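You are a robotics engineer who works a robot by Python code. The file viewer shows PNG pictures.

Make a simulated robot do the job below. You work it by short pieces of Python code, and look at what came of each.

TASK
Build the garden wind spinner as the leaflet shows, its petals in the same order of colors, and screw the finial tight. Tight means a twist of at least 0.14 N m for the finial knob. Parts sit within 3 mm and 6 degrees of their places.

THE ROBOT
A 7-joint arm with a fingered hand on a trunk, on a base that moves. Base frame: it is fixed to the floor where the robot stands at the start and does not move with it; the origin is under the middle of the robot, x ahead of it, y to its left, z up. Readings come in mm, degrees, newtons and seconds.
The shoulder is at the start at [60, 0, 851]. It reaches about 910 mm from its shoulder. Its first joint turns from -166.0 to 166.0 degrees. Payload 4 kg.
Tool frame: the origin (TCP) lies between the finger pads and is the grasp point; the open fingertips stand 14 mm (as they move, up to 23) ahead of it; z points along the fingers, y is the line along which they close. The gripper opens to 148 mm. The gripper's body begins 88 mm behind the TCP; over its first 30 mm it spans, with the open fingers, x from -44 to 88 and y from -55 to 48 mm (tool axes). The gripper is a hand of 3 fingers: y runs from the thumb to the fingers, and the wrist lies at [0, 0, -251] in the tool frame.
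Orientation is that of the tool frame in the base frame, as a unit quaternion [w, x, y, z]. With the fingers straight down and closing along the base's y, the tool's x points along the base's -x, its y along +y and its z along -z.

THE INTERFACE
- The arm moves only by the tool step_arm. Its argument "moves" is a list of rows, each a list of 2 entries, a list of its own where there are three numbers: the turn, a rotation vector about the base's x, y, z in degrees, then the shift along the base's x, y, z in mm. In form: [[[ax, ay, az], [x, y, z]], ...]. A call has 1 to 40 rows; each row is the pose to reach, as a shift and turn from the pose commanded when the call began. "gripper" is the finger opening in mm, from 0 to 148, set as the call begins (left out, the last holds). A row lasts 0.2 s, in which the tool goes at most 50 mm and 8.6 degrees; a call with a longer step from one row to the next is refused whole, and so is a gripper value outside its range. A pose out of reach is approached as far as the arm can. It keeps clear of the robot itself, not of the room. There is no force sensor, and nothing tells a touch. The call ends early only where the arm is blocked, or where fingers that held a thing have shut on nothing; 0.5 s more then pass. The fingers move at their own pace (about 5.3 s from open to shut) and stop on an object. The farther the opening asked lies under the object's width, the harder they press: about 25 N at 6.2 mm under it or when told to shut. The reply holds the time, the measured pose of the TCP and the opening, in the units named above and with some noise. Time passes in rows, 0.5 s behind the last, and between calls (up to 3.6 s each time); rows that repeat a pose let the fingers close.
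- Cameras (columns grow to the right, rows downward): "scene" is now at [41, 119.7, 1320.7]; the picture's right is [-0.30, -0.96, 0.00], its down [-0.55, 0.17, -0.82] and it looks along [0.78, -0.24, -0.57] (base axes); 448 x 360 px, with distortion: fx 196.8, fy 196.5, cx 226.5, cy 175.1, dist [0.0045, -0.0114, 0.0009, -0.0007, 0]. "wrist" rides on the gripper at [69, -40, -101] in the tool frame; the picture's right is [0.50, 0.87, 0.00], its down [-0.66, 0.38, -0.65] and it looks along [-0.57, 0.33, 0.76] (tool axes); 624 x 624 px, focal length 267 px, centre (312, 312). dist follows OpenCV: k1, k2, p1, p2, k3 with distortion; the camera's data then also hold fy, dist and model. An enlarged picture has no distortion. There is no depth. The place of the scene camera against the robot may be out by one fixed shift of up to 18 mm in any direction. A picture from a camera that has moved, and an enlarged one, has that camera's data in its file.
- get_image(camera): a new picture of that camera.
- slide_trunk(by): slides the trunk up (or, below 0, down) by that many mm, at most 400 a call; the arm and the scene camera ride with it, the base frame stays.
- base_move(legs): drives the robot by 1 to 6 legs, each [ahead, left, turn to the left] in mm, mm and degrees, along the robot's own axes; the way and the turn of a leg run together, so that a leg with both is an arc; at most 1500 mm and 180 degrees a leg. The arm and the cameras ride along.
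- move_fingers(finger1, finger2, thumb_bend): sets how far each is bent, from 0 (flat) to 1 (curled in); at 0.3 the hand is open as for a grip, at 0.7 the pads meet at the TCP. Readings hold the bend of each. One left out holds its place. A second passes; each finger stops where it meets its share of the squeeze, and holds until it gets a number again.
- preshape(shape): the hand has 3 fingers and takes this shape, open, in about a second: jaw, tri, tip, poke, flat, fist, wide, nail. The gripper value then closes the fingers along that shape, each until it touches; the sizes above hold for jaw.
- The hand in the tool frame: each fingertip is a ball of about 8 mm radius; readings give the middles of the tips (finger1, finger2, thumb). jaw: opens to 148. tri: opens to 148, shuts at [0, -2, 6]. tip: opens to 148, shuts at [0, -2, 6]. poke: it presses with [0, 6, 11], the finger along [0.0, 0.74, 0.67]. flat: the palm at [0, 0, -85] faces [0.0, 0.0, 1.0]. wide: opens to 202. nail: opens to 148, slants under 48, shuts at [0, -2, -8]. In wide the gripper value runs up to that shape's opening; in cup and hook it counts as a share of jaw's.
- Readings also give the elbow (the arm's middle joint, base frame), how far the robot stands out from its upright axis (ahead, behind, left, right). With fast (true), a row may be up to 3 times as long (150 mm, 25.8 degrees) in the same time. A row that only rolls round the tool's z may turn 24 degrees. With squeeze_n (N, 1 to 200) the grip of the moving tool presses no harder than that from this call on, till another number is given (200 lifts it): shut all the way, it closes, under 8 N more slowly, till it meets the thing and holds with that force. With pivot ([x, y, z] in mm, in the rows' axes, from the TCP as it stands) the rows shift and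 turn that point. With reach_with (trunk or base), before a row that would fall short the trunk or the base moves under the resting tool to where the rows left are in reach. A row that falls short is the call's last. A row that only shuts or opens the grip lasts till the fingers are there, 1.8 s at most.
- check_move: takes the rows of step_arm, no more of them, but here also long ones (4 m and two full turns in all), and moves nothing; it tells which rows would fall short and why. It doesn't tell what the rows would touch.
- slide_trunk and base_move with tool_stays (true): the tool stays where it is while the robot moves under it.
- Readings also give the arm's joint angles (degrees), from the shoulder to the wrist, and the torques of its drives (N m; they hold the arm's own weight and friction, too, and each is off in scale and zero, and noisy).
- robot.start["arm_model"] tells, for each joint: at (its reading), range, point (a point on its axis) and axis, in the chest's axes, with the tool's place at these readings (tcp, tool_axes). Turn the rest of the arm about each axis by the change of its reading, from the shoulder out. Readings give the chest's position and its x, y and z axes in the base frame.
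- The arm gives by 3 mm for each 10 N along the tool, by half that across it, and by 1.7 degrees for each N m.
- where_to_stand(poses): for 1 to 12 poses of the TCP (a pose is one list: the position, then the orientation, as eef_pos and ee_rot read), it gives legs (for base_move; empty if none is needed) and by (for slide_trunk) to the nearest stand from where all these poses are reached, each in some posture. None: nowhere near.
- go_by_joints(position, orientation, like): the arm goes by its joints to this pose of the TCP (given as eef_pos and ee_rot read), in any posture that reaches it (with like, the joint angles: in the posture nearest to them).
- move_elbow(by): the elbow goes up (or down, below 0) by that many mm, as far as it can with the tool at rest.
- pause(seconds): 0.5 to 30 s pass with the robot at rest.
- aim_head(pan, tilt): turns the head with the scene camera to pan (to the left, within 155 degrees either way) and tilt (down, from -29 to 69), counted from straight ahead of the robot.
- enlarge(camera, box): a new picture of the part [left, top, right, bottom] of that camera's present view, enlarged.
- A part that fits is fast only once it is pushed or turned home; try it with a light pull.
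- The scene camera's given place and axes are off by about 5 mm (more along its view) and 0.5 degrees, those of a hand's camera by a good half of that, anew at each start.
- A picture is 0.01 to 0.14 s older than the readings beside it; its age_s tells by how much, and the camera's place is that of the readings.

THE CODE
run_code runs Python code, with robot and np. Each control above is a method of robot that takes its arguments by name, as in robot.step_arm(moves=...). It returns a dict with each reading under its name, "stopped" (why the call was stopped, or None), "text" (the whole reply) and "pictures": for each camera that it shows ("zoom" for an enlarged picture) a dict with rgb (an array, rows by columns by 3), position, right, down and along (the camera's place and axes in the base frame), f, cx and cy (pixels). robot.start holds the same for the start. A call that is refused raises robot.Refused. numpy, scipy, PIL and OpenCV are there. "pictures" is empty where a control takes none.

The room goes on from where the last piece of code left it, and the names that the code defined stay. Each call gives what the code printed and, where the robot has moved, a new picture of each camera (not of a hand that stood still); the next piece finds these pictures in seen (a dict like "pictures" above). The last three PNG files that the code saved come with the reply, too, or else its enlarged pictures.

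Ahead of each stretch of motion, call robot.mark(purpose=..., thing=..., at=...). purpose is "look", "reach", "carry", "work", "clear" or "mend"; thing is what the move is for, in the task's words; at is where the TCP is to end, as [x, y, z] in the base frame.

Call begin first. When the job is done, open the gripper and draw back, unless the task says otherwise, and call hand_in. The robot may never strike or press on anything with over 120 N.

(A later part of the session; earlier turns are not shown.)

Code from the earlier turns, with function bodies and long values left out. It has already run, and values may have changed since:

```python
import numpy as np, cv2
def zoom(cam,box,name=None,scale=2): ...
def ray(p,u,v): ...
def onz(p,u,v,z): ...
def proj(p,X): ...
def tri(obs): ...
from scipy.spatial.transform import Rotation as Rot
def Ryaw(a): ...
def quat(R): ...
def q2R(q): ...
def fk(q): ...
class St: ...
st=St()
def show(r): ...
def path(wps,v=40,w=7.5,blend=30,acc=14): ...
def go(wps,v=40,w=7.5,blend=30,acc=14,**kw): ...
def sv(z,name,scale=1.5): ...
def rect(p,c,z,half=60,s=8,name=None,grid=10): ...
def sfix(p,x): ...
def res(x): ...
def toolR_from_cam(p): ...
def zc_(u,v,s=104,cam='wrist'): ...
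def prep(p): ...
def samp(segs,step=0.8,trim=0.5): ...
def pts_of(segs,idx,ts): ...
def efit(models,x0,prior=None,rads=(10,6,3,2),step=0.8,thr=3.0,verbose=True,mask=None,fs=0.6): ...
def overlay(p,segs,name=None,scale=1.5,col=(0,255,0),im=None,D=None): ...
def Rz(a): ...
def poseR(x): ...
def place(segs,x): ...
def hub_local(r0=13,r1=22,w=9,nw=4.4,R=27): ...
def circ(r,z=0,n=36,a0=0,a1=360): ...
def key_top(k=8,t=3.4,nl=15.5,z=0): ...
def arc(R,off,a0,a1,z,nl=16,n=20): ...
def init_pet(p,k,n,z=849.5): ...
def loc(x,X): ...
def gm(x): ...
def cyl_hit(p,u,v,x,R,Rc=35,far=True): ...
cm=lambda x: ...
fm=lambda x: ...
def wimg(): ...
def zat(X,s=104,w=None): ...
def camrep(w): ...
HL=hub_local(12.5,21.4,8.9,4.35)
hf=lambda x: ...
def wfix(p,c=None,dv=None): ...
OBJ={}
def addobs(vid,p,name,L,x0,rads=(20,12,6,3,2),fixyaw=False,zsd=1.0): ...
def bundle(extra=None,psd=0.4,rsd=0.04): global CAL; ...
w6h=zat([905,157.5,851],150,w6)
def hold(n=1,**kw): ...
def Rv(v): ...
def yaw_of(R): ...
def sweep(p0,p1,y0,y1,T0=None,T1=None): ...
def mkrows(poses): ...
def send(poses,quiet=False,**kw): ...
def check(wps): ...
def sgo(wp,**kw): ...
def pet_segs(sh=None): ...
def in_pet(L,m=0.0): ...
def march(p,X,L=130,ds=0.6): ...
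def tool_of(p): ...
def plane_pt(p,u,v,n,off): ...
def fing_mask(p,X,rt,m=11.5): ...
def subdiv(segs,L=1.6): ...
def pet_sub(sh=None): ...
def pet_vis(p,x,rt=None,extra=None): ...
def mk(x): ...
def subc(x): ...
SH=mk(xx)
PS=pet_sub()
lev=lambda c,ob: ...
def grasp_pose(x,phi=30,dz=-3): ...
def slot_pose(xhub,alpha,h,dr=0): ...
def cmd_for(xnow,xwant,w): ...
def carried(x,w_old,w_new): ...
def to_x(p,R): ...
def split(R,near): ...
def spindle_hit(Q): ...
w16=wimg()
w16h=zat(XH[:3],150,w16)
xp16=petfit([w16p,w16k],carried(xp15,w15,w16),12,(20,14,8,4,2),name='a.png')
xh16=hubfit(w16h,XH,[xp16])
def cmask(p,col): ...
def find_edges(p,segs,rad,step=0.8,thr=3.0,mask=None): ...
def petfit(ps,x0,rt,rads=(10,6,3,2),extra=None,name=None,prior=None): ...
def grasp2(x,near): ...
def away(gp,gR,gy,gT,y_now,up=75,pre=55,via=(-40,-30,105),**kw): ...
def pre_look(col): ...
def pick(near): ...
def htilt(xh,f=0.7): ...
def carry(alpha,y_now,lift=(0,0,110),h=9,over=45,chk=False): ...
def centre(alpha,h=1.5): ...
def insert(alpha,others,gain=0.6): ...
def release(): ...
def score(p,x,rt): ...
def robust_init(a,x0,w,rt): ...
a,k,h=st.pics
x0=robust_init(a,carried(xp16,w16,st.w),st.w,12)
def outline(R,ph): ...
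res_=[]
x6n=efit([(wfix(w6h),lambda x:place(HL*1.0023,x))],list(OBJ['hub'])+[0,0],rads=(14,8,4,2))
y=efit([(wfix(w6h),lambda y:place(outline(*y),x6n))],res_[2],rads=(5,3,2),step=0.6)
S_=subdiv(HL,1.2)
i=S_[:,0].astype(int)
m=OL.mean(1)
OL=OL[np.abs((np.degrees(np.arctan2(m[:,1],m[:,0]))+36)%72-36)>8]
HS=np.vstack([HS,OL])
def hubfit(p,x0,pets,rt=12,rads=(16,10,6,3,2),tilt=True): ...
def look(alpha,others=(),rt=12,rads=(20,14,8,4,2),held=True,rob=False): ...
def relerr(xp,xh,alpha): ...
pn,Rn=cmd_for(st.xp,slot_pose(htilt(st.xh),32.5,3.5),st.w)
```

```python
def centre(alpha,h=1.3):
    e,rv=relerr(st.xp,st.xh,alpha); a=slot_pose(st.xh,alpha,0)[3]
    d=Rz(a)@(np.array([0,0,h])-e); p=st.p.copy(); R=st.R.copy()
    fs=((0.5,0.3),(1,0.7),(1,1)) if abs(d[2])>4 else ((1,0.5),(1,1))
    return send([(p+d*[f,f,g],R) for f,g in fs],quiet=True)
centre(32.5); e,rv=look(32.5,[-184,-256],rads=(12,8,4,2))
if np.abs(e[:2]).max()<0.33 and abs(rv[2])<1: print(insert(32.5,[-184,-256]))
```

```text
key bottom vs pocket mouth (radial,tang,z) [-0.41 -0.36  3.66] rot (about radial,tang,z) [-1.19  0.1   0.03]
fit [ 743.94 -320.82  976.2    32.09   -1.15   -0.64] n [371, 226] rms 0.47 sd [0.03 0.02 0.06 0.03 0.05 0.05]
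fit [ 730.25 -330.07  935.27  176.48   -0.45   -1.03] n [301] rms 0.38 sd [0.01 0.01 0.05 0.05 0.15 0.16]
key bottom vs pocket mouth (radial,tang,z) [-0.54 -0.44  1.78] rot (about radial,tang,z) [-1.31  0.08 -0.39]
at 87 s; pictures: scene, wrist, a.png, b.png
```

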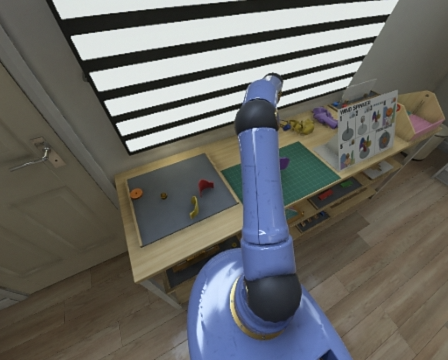

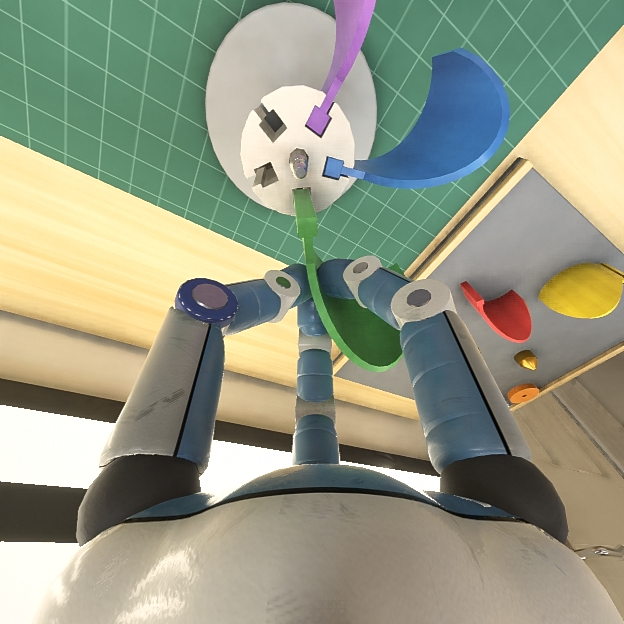

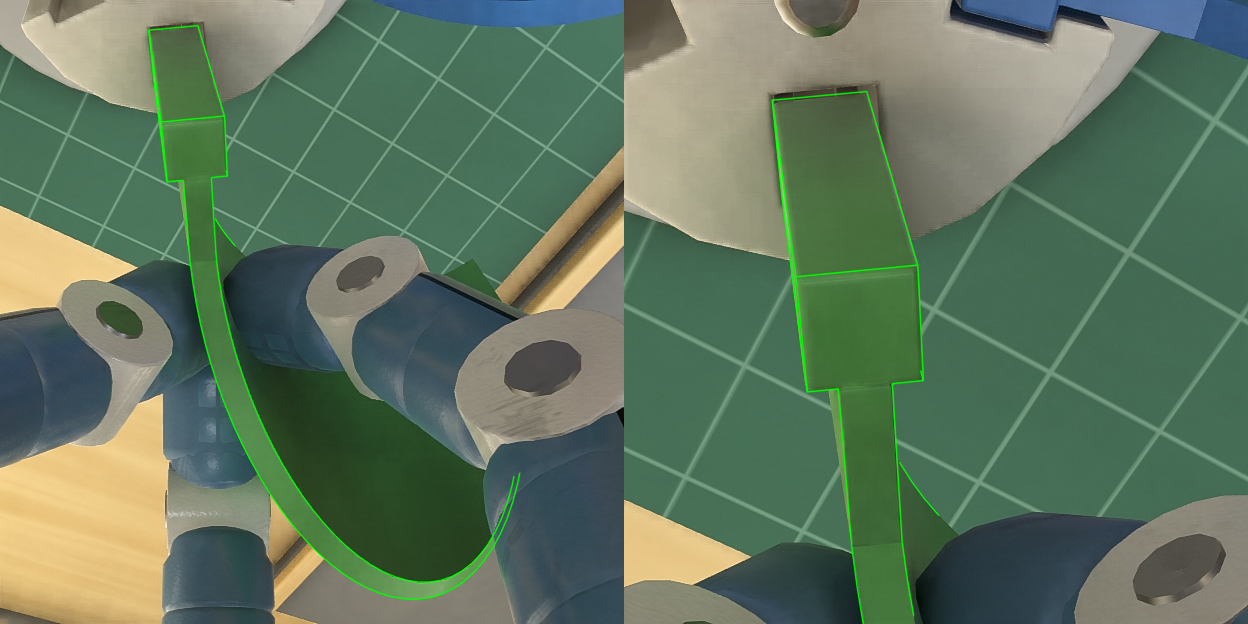

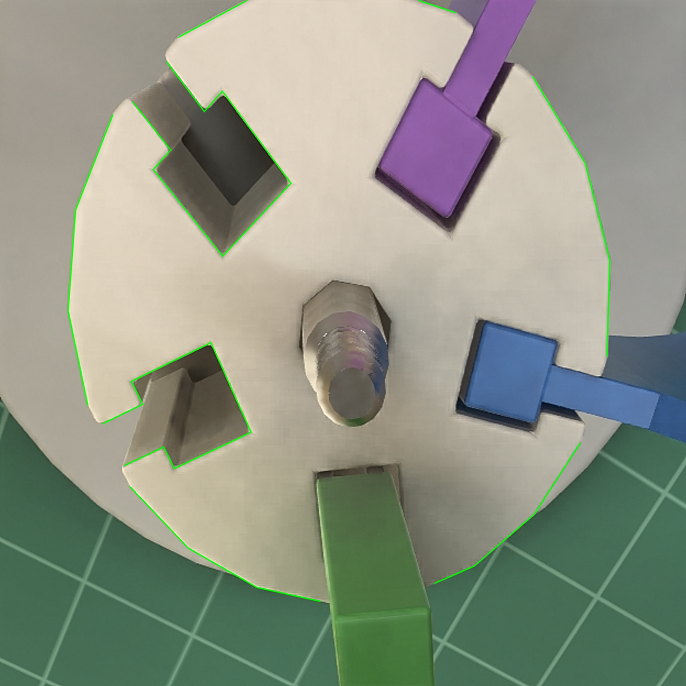

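```python
centre(32.5,0.9); e,rv=look(32.5,[-184,-256],rads=(12,8,4,2))
if np.abs(e[:2]).max()<0.33 and abs(rv[2])<1: print(insert(32.5,[-184,-256]))
```

```text
key bottom vs pocket mouth (radial,tang,z) [-0.54 -0.44  1.78] rot (about radial,tang,z) [-1.31  0.08 -0.39]
fit [ 744.55 -319.8   975.53   32.44   -1.2    -0.21] n [371, 220] rms 0.48 sd [0.03 0.02 0.06 0.03 0.05 0.05]
fit [ 730.29 -330.21  935.25  176.64   -0.39   -1.08] n [316] rms 0.39 sd [0.01 0.01 0.05 0.05 0.16 0.16]
key bottom vs pocket mouth (radial,tang,z) [0.31 0.32 1.11] rot (about radial,tang,z) [-1.12  0.46 -0.2 ]
key bottom vs pocket mouth (radial,tang,z) [0.31 0.32 1.11] rot (about radial,tang,z) [-1.12  0.46 -0.2 ]
fit [ 744.18 -319.78  968.04   32.23   -1.08   -0.08] n [349, 195] rms 0.50 sd [0.03 0.02 0.07 0.03 0.07 0.06]
fit [ 729.87 -329.82  934.69  176.54   -0.47   -0.8 ] n [292] rms 0.40 sd [0.02 0.01 0.05 0.05 0.14 0.16]
key bottom vs pocket mouth (radial,tang,z) [ 0.11  0.11 -5.74] rot (about radial,tang,z) [-0.95  0.51 -0.31]
t 91.3 stopped None pos [771.8, -302.9, 931.9] rot [-1.33  2.49  3.24] open 3.6 
  q [19.9, 52.1, -28.5, 65.4, 24.3, 72.0, -136.7] tau [0.87, -18.04, -2.78, -5.78, -0.22, 0.42, -0.07] 
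  tips [[8.9, 5.2, 6.0], [-5.6, 3.2, 5.0], [0.8, -7.4, 4.0]] base [241.0, 17.4, -0.3] chest [240.1, 20.3, 1091.1] cmd [ 772.68 -302.94  931.37]
fit [ 743.89 -320.37  934.11   32.76   -1.64    0.59] n [228, 70] rms 0.39 sd [0.07 0.04 0.18 0.05 0.18 0.08]
fit [ 730.11 -329.74  934.54  176.76   -0.85    0.26] n [298] rms 0.43 sd [0.02 0.01 0.04 0.05 0.1  0.12]
key bottom vs pocket mouth (radial,tang,z) [ -1.29  -0.3  -39.18] rot (about radial,tang,z) [-1.06  1.39 -0.  ]
True
at 91 s; pictures: scene, wrist, a.png, b.png
```

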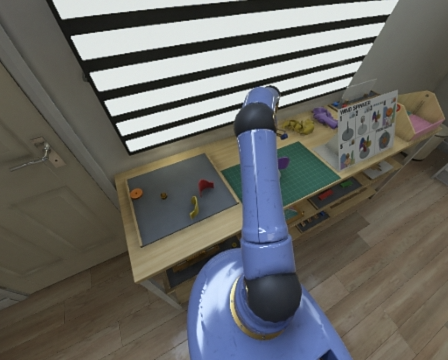

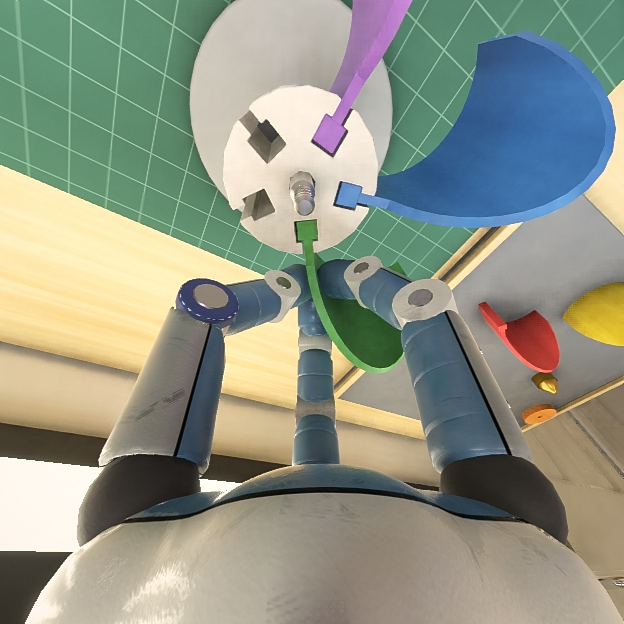

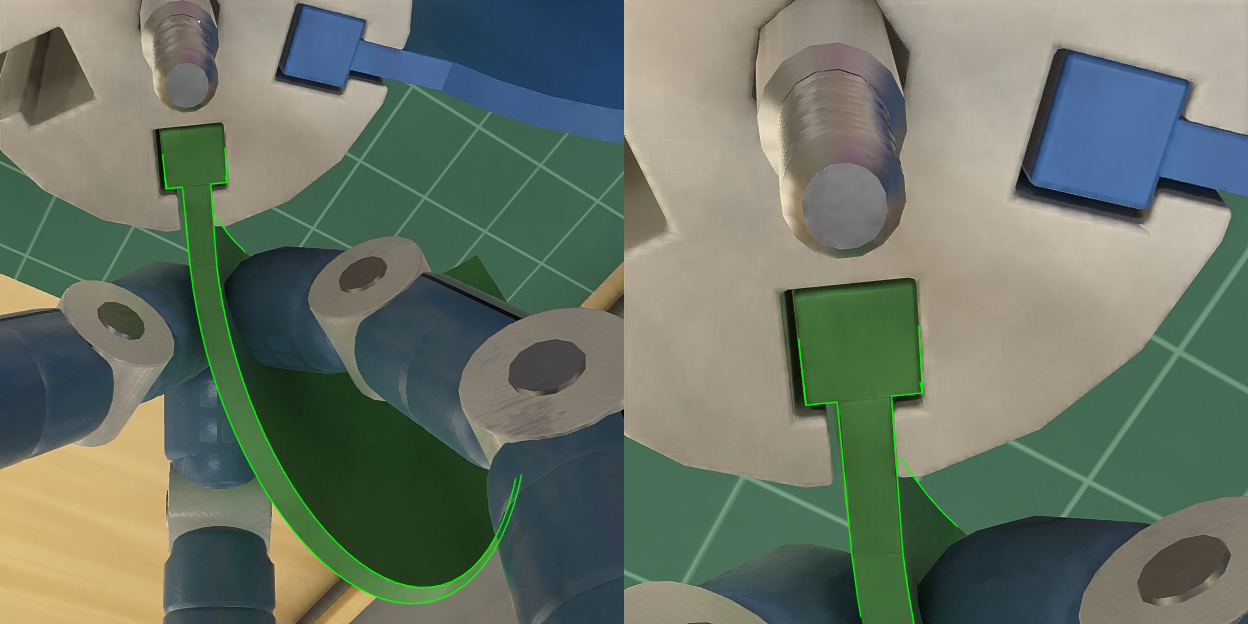

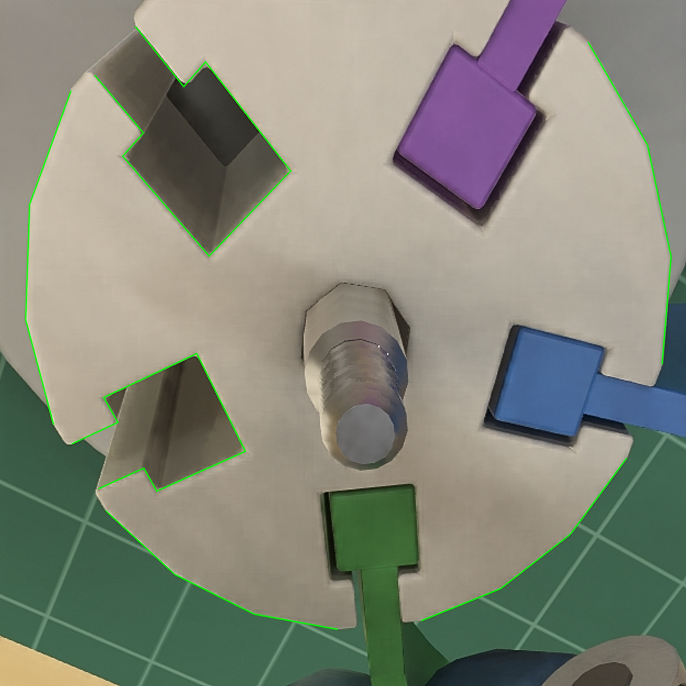

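```python
st.ht=np.array([-0.8,-0.5])
release(); look(32.5,[-184,-256],held=False,rt=23); st.ht=st.xh[4:].copy()
gp,gR,gy,gT=grasp2(OBJ['yellow'],-99); gp=gp-[0,1,0]; print(gp,gy,gT)
wp=away(gp,gR,gy,gT,-1,up=95,via=(10,-40,115)); c=check(wp+[(gp,gR)]); print(c)
robot.mark(purpose='reach',thing='yellow petal',at=list(map(float,gp)))
r=sgo(wp,w=8.2,acc=11)
x=pre_look('yellow')
gp,gR,gy,gT=grasp2(x,-99); d=gp-tool_of(wfix(st.w))[0]; print(d,gy)
```

```text
fit [ 744.59 -319.67  933.89   33.35   -2.68    0.13] n [284, 71] rms 0.37 sd [0.05 0.03 0.11 0.03 0.1  0.03]
fit [ 730.16 -329.71  934.3   177.2    -0.75   -0.14] n [298] rms 0.39 sd [0.02 0.01 0.03 0.05 0.09 0.11]
key bottom vs pocket mouth (radial,tang,z) [ -0.5   -0.98 -39.25] rot (about radial,tang,z) [-2.17  1.58  0.15]
[687.83  43.95 846.27] -99.02683531807804 [-2.05  2.8  -0.  ]
every row is in reach
every row is in reach
t 97.5 stopped None pos [687.3, 45.1, 901.2] rot [-98.87  -2.7    2.31] open 30.4 
  q [-43.6, 29.8, -48.9, 122.5, 38.8, 41.0, -22.7] tau [0.52, -12.03, -2.78, -5.62, 0.15, 0.14, -0.12] 
  tips [[20.1, 11.8, 6.3], [-20.0, 11.5, 4.8], [-0.6, -23.2, 5.5]] base [241.0, 17.3, -0.3] chest [240.1, 20.4, 1091.1] cmd [687.83  43.95 901.27]
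cam in cmd tool [  71.28  -39.62 -103.45] rot err [-0.15 -0.14  0.2 ]
fit [676.06  77.66 847.7  -70.69] n [439] rms 0.39 sd [0.02 0.04 0.08 0.03]
[  0.44  -1.93 -54.72] -99.03782436340093
at 98 s; pictures: scene, wrist, b.png, a.png
```

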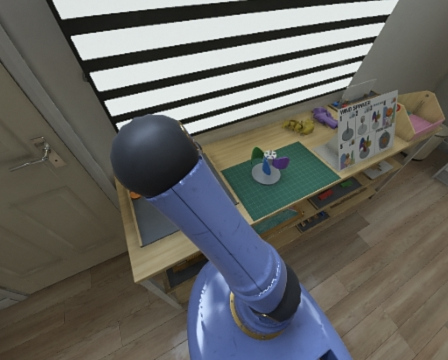

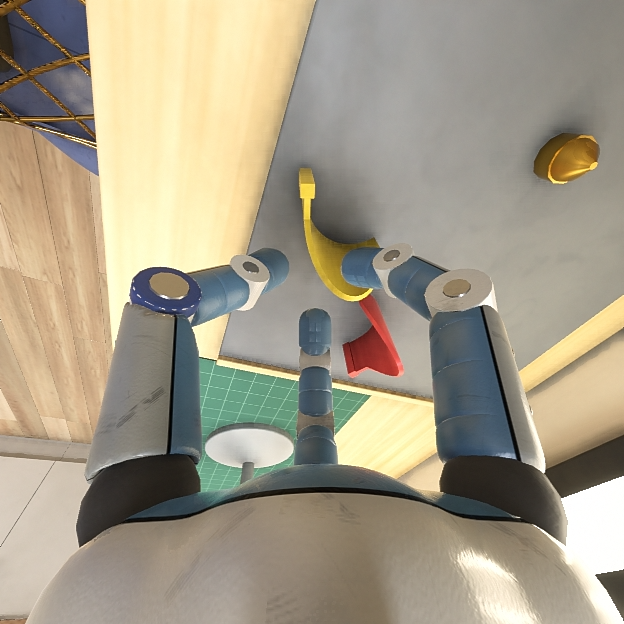

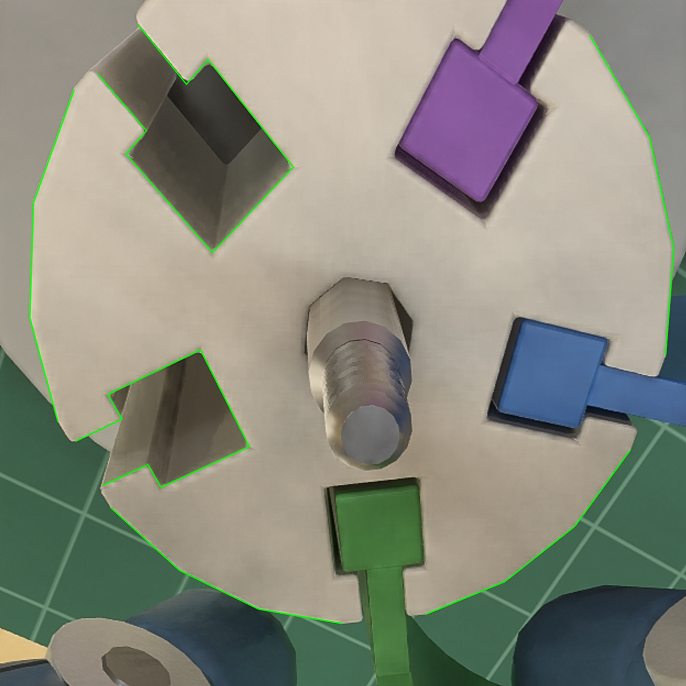

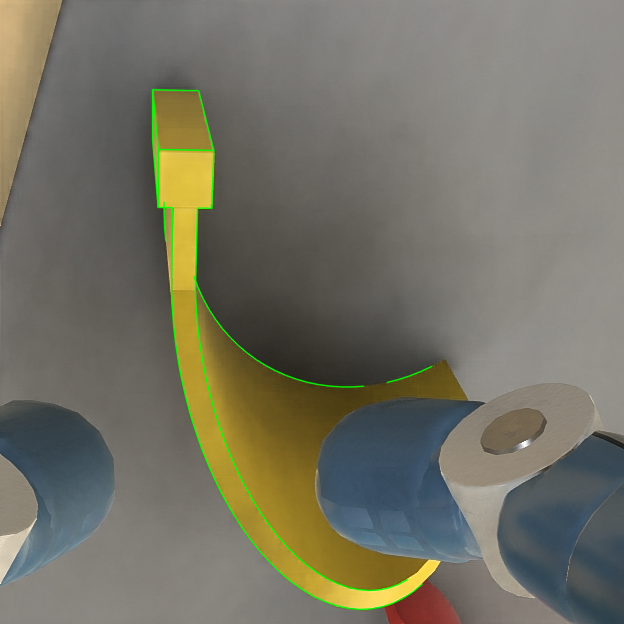

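```python
def pick(near):
    gp,gR,gy,gT=grasp2(st.xp,near); d=gp-tool_of(wfix(st.w))[0]; p=st.p.copy()
    r=go([(p+[d[0],d[1],-20],gR),(p+d,gR)],v=16,acc=7,quiet=True)
    r=hold(1,gripper=0,squeeze_n=15)
    w=wimg(); camrep(w); a=zc_(345,280,200); k=zc_(320,225,104)
    x0=robust_init(a,carried(xp16,w16,w)+[0,0,1,0,0,0],w,12)
    st.xp=petfit([a,k],x0,12,(6,4,2),name='a.png'); st.w=w
    print('nominal',carried(xp16,w16,w))
pick(-99)
wp=carry(-39,-99,lift=(0,-20,175),over=55,chk=True)
```

```text
t 100.9 stopped None pos [688.5, 43.4, 847.4] rot [-98.8   -2.54   2.33] open 6.5 
  q [-35.8, 35.9, -39.9, 123.5, 47.4, 34.0, -30.4] tau [0.09, -12.83, -2.82, -4.42, 0.11, 0.09, -0.06] 
  tips [[7.2, 5.7, 4.8], [-5.0, -1.4, 2.0], [-0.3, -7.2, 4.7]] base [241.0, 17.4, -0.3] chest [240.1, 20.4, 1091.1] cmd [688.27  42.02 846.55]
cam in cmd tool [  70.29  -40.84 -101.06] rot err [-0.17 -0.13  0.14]
init score 0.95 dy -4
fit [679.55  77.24 847.06 -78.68  -0.66   2.18] n [452, 245] rms 0.50 sd [0.02 0.02 0.04 0.03 0.04 0.03]
nominal [674.66  76.88 845.27 -70.57   0.09  -0.15]
[ 771.03 -362.94  982.56] -59.10752210959054 [-3.92  3.29 -0.  ]
every row is in reach
at 101 s; pictures: scene, wrist, a.png
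```

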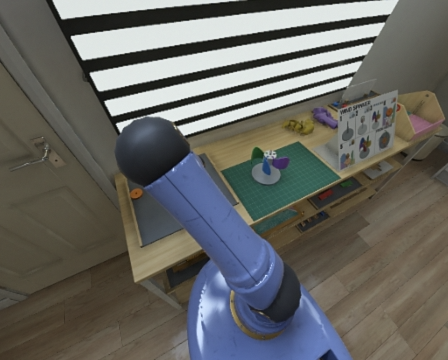

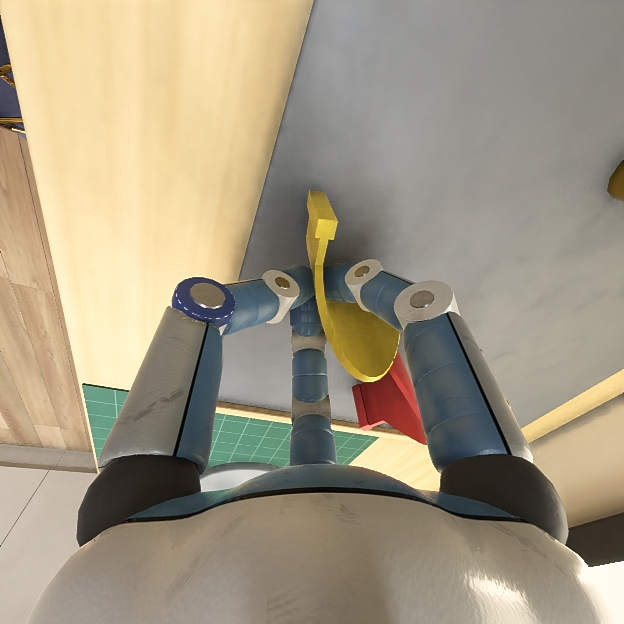

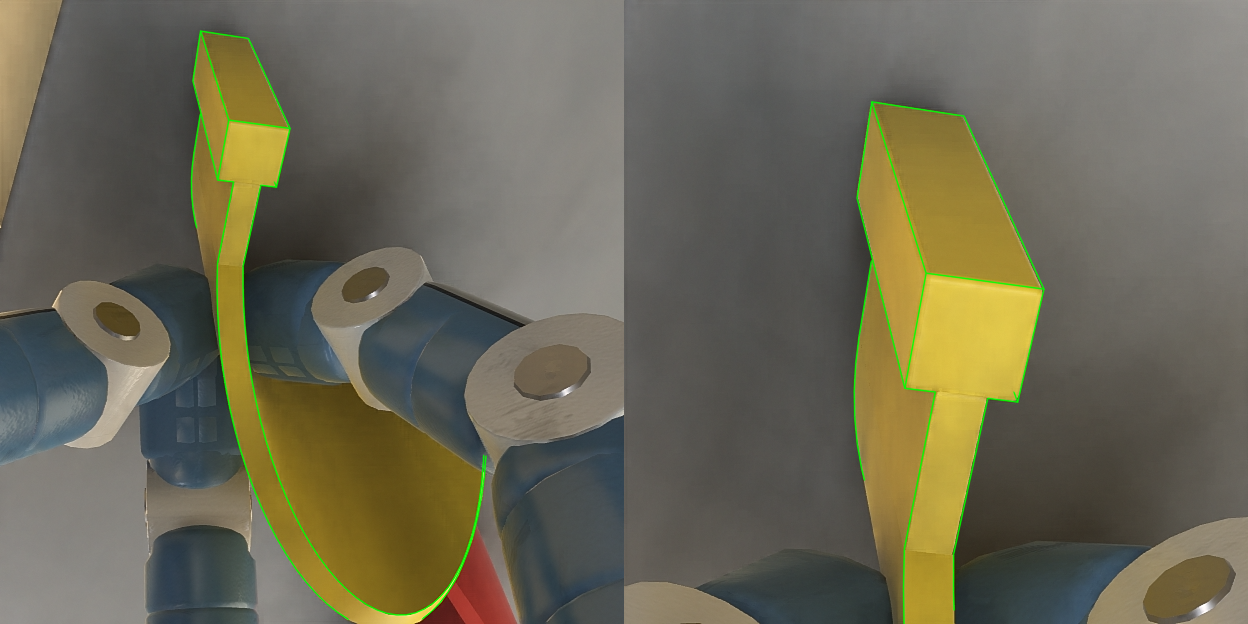

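```python
robot.mark(purpose='carry',thing='yellow petal',at=[771,-362,933])
r=go([(st.p+[0,0,14],st.R.copy())],v=6,acc=3)
w=wimg(); a=zc_(345,280,200); k=zc_(320,225,104)
xe=carried(st.xp,st.w,w); x0=robust_init(a,xe,w,12)
st.xp=petfit([a,k],x0,12,(6,4,2),name='a.png'); st.w=w; print('expected',xe)
```

```text
t 102.4 stopped None pos [687.8, 41.9, 860.9] rot [-98.8   -2.54   2.33] open 6.7 
  q [-37.3, 34.2, -41.9, 123.5, 44.9, 35.6, -28.4] tau [-0.32, -12.85, -3.12, -4.8, 0.08, 0.12, -0.06] 
  tips [[6.0, 6.0, 5.1], [-6.8, -3.4, 2.1], [-0.2, -8.7, 4.0]] base [241.0, 17.4, -0.3] chest [240.1, 20.3, 1091.1] cmd [688.27  42.02 860.55]
init score 0.97 dy 0
fit [683.53  76.62 861.29 -87.1   -3.38   1.49] n [459, 257] rms 0.48 sd [0.02 0.02 0.05 0.03 0.04 0.02]
expected [679.63  75.92 862.87 -78.63  -0.63   2.09]
at 102 s; pictures: scene, wrist, a.png
```

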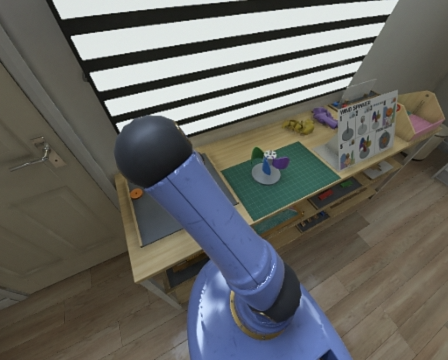

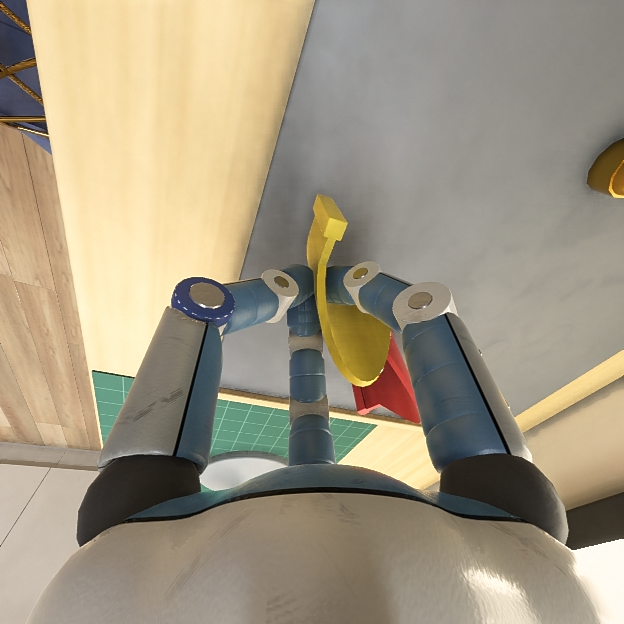

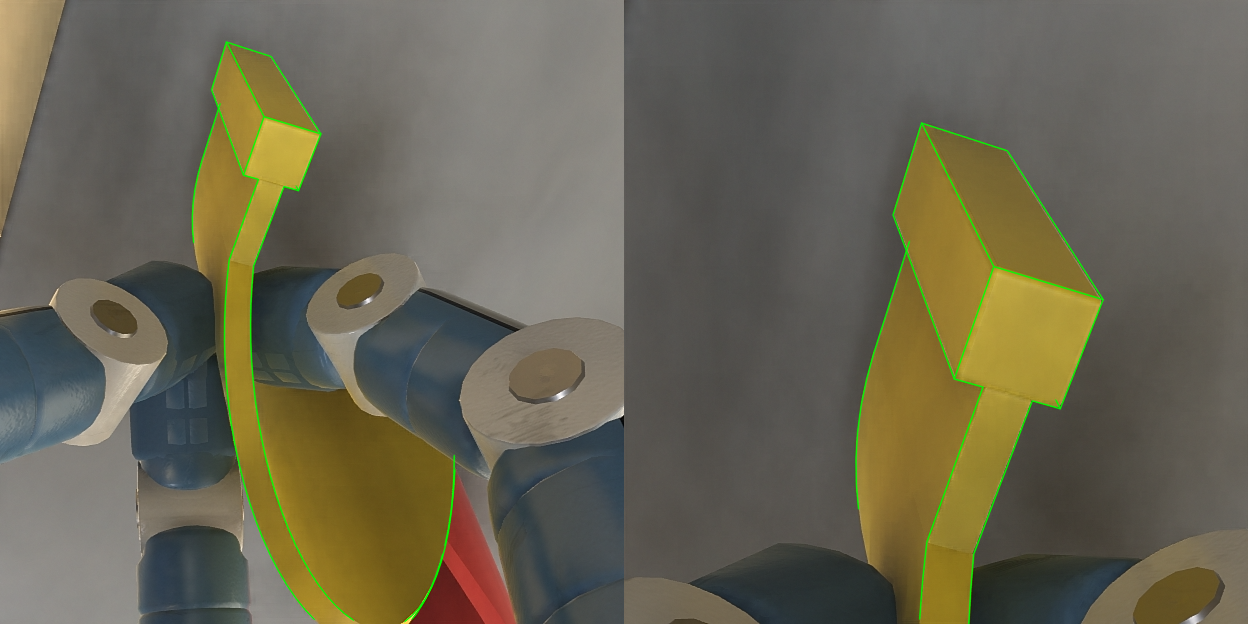

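```python
r=robot.pause(seconds=2); show(r)
w=wimg(); a=zc_(345,280,200); k=zc_(320,225,104)
xe=carried(st.xp,st.w,w); x0=robust_init(a,xe,w,12)
st.xp=petfit([a,k],x0,12,(6,4,2),name='a.png'); st.w=w; print('expected',xe)
```

```text
t 104.4 stopped None pos [687.8, 42.0, 860.8] rot [-98.8   -2.54   2.33] open 6.7 
  q [-37.3, 34.2, -41.9, 123.5, 44.9, 35.6, -28.4] tau [-0.01, -12.55, -2.87, -4.69, 0.11, 0.07, -0.05] 
  tips [[6.0, 6.0, 5.1], [-6.8, -3.4, 2.1], [-0.2, -8.7, 4.0]] base [241.0, 17.4, -0.3] chest [240.1, 20.4, 1091.1] cmd [688.27  42.02 860.55]
init score 0.98 dy 0
fit [683.99  76.88 861.12 -88.16  -3.63   1.66] n [455, 265] rms 0.48 sd [0.02 0.02 0.05 0.03 0.04 0.02]
expected [683.51  76.73 861.18 -87.1   -3.38   1.5 ]
at 104 s; pictures: scene, wrist, a.png
```

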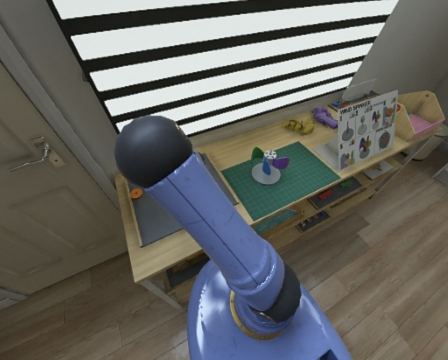

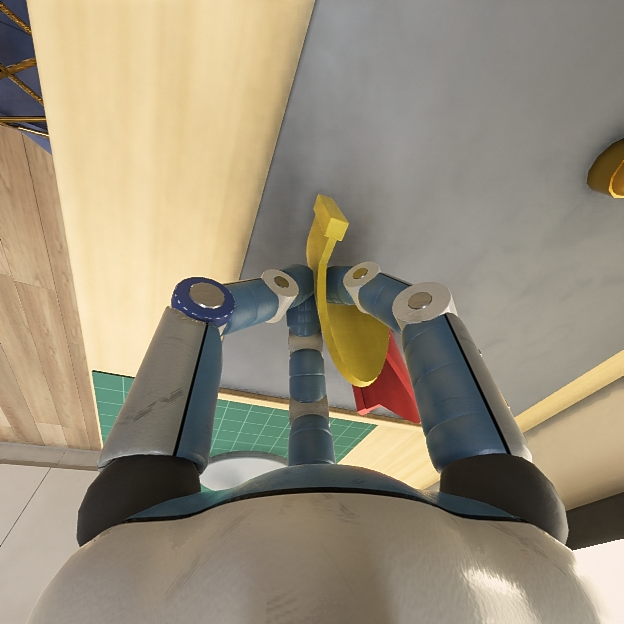

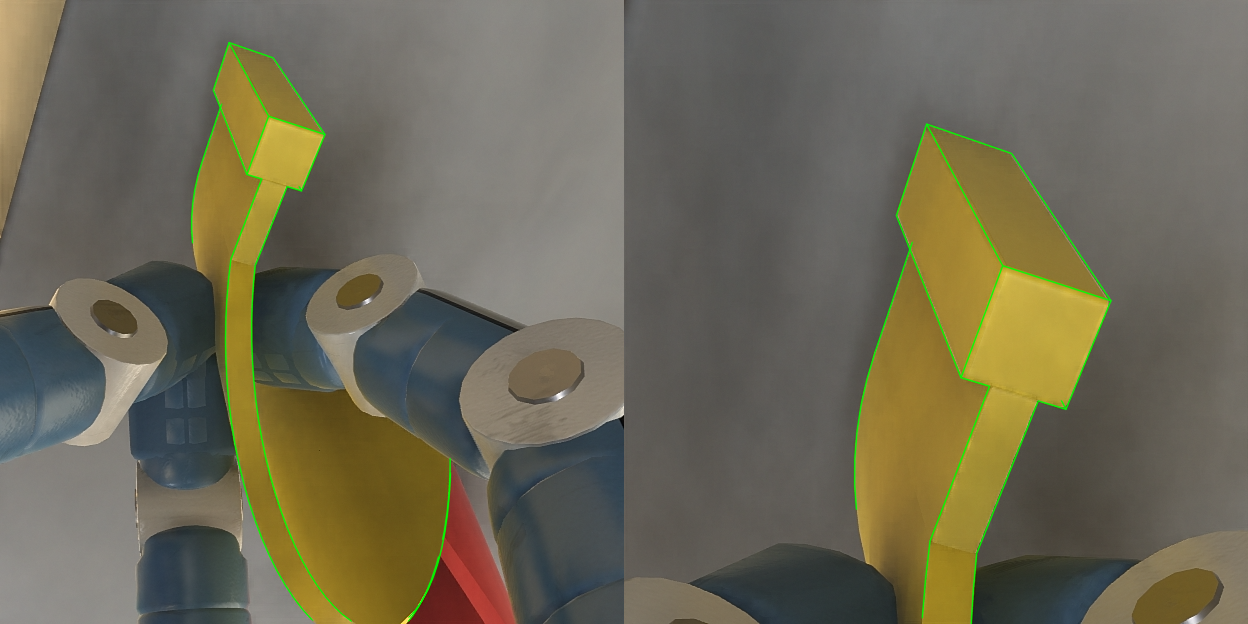

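```python
r=carry(-39,-99,lift=(0,-20,165),over=52,h=13)
look(-39,others=[-184,-256,32.5],rob=True)
```

```text
[ 771.51 -360.8   984.55] -49.72262231280687 [-2.85  6.19 -0.  ]
every row is in reach
t 108.9 stopped None pos [769.7, -359.1, 985.7] rot [-50.1    1.81   6.41] open 6.7 
  q [28.3, 60.6, -36.4, 40.9, 33.8, 91.1, -91.4] tau [-0.56, -21.59, -2.97, -6.47, 0.08, 0.09, -0.07] 
  tips [[5.7, 5.7, 5.5], [-6.8, -3.4, 2.1], [-0.2, -8.7, 4.0]] base [241.0, 17.4, -0.3] chest [240.1, 20.3, 1091.3] cmd [ 771.51 -360.8   984.55]
init score 0.86 dy 0
fit [ 742.72 -339.55  985.25  -41.     -1.32   -0.37] n [417, 203] rms 0.49 sd [0.02 0.01 0.06 0.03 0.03 0.05]
fit [ 730.32 -330.77  934.62  177.31   -1.04   -0.17] n [288] rms 0.34 sd [0.01 0.01 0.06 0.05 0.14 0.13]
key bottom vs pocket mouth (radial,tang,z) [-1.08  0.35 11.44] rot (about radial,tang,z) [-0.78 -1.13 -2.31]
at 109 s; pictures: scene, wrist, a.png, b.png
```

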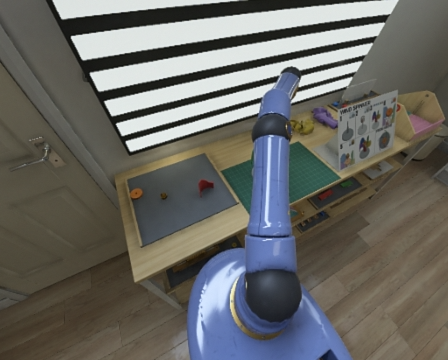

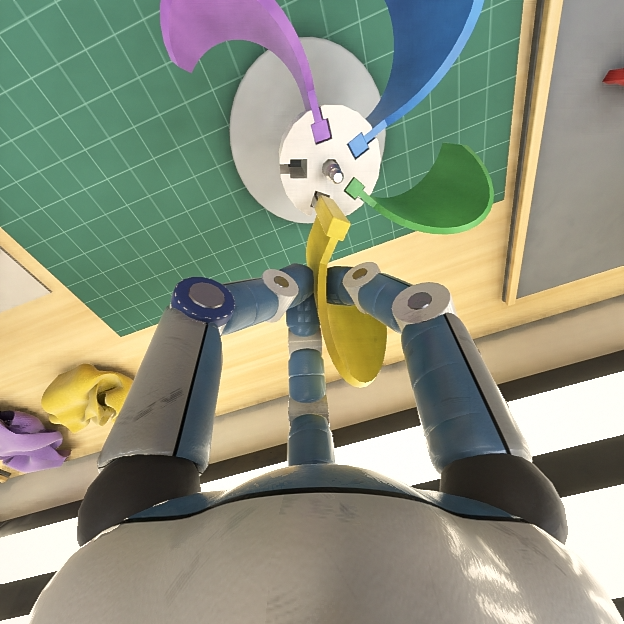

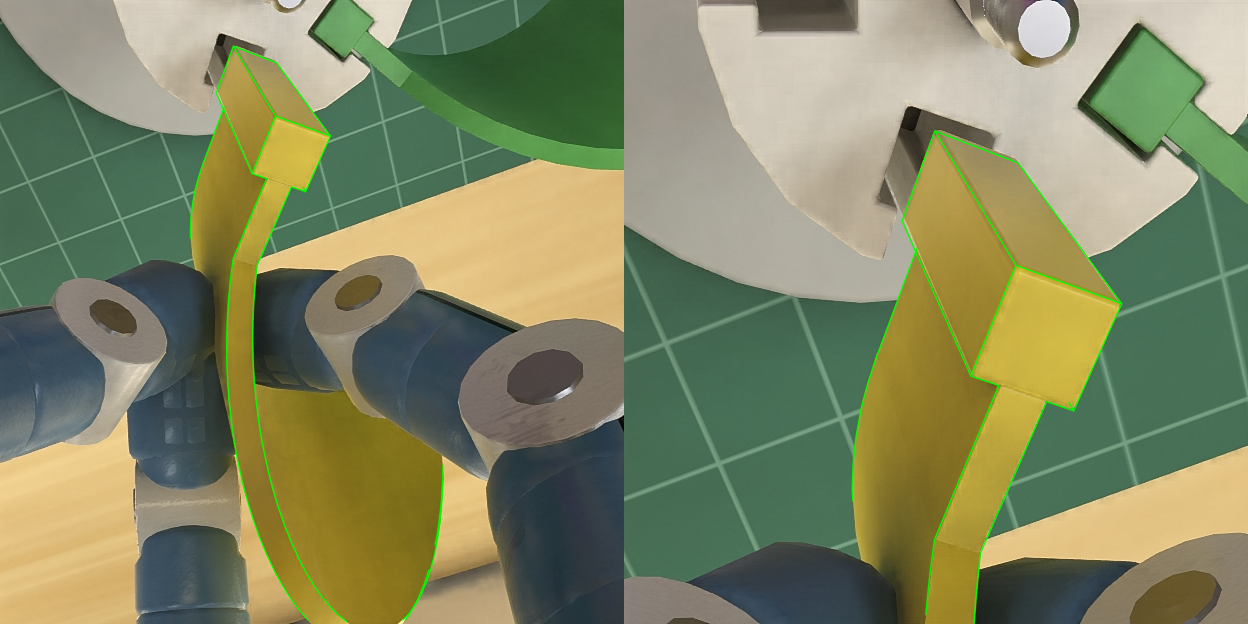

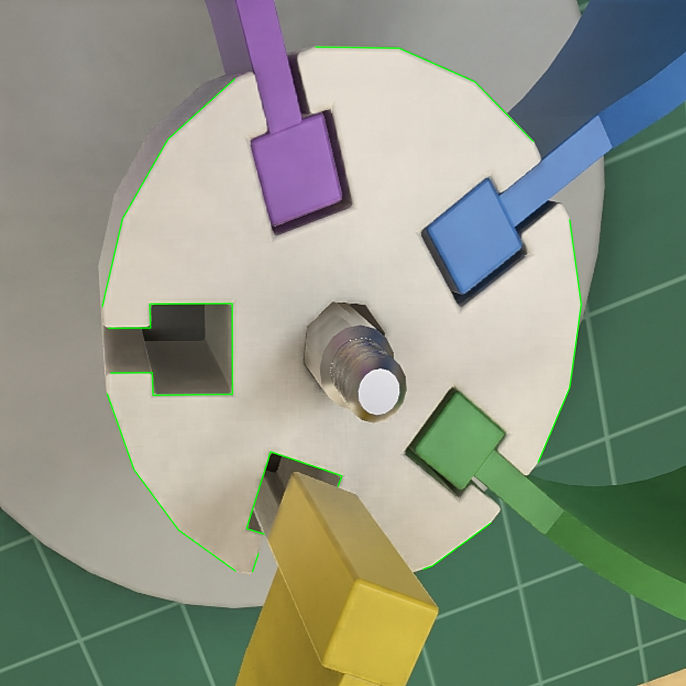

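```python
def square(alpha,h):
    pn,Rn=cmd_for(st.xp,slot_pose(htilt(st.xh),alpha,h),st.w)
    p=st.p.copy(); R=st.R.copy(); rv=Rot.from_matrix(Rn@R.T).as_rotvec(degrees=True); d=pn-p
    return send([(p+d*[f,f,g],Rv(rv*f)@R) for f,g in ((0.45,0.2),(0.9,0.55),(1,0.85),(1,1))],quiet=True)
xo,wo=st.xp.copy(),st.w
square(-39,1.8); e,rv=look(-39,[-184,-256,32.5],rob=True); print('expected',carried(xo,wo,st.w))
```

```text
init score 0.92 dy 0
fit [ 745.27 -340.11  975.73  -38.26   -0.47   -0.53] n [419, 213] rms 0.50 sd [0.03 0.01 0.06 0.04 0.03 0.06]
fit [ 731.44 -328.85  934.43  177.33   -0.68   -0.33] n [279] rms 0.32 sd [0.01 0.01 0.05 0.05 0.12 0.11]
key bottom vs pocket mouth (radial,tang,z) [ 1.33 -0.17  2.13] rot (about radial,tang,z) [-0.04 -0.71  0.41]
expected [ 745.31 -339.89  975.82  -38.44   -0.53   -0.25]
at 110 s; pictures: scene, wrist, a.png, b.png
```

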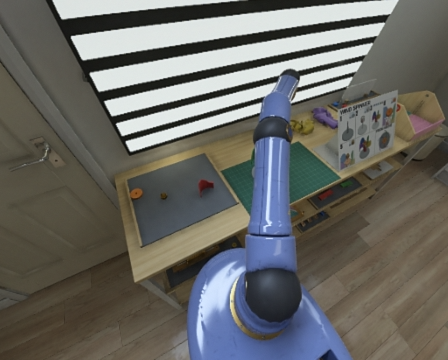

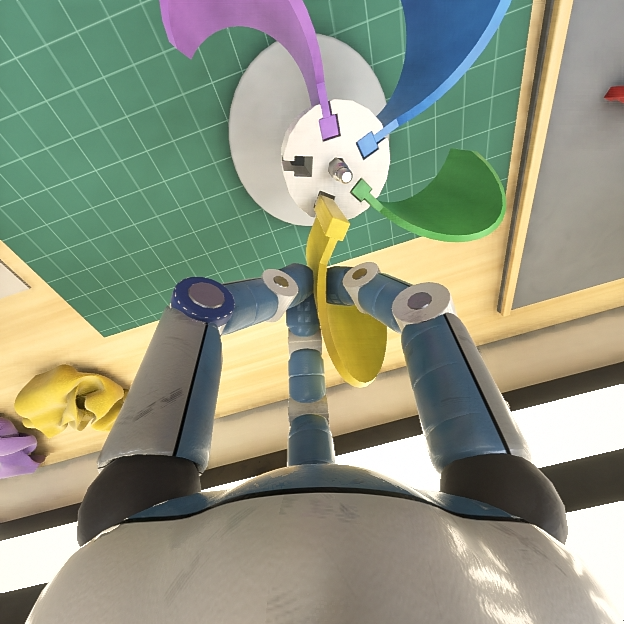

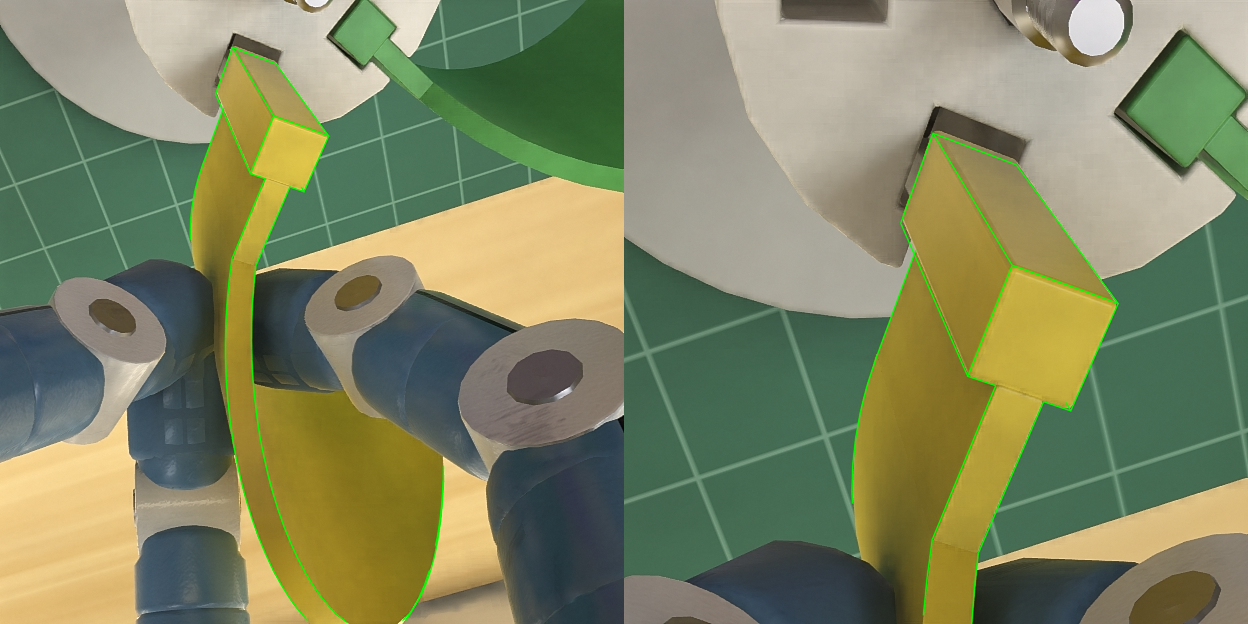

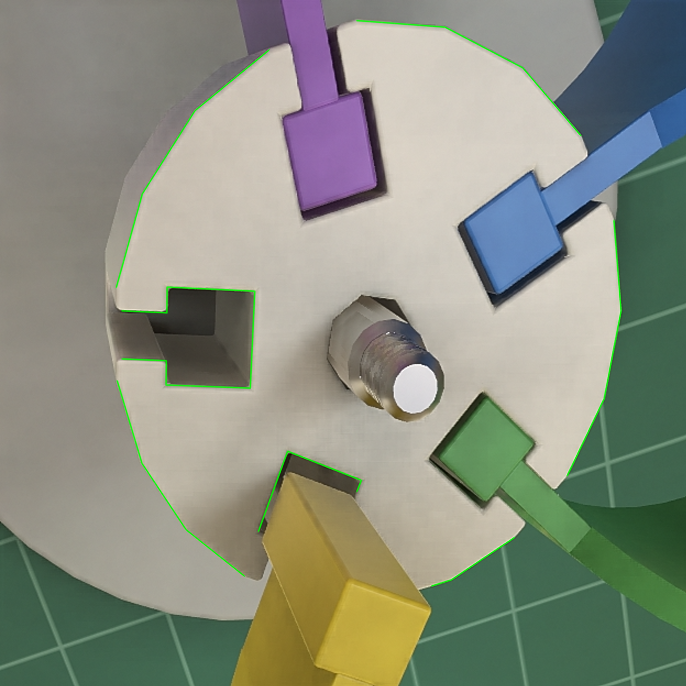

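```python
def centre(alpha,h=1.3,g=1.0):
    e,rv=relerr(st.xp,st.xh,alpha); a=slot_pose(st.xh,alpha,0)[3]
    d=Rz(a)@((np.array([0,0,h])-e)*[g,g,1]); p=st.p.copy(); R=st.R.copy()
    fs=((0.5,0.3),(1,0.7),(1,1)) if abs(d[2])>4 else ((1,0.5),(1,1))
    return send([(p+d*[f,f,g_],R) for f,g_ in fs],quiet=True)
O=[-184,-256,32.5]
centre(-39,1.0,0.85); e,rv=look(-39,O,rads=(12,8,4,2))
if np.abs(e[:2]).max()<0.35 and abs(rv[2])<1: print(insert(-39,O))
```

```text
key bottom vs pocket mouth (radial,tang,z) [ 1.33 -0.17  2.13] rot (about radial,tang,z) [-0.04 -0.71  0.41]
fit [ 743.74 -341.75  975.29  -38.52   -0.56   -0.42] n [414, 203] rms 0.51 sd [0.03 0.01 0.06 0.04 0.04 0.06]
fit [ 730.96 -330.99  935.63  177.23   -0.6    -0.2 ] n [250] rms 0.33 sd [0.01 0.01 0.06 0.05 0.12 0.13]
key bottom vs pocket mouth (radial,tang,z) [ 0.16 -0.51  0.53] rot (about radial,tang,z) [-0.18 -0.67  0.25]
at 110 s; pictures: scene, wrist, a.png, b.png
```

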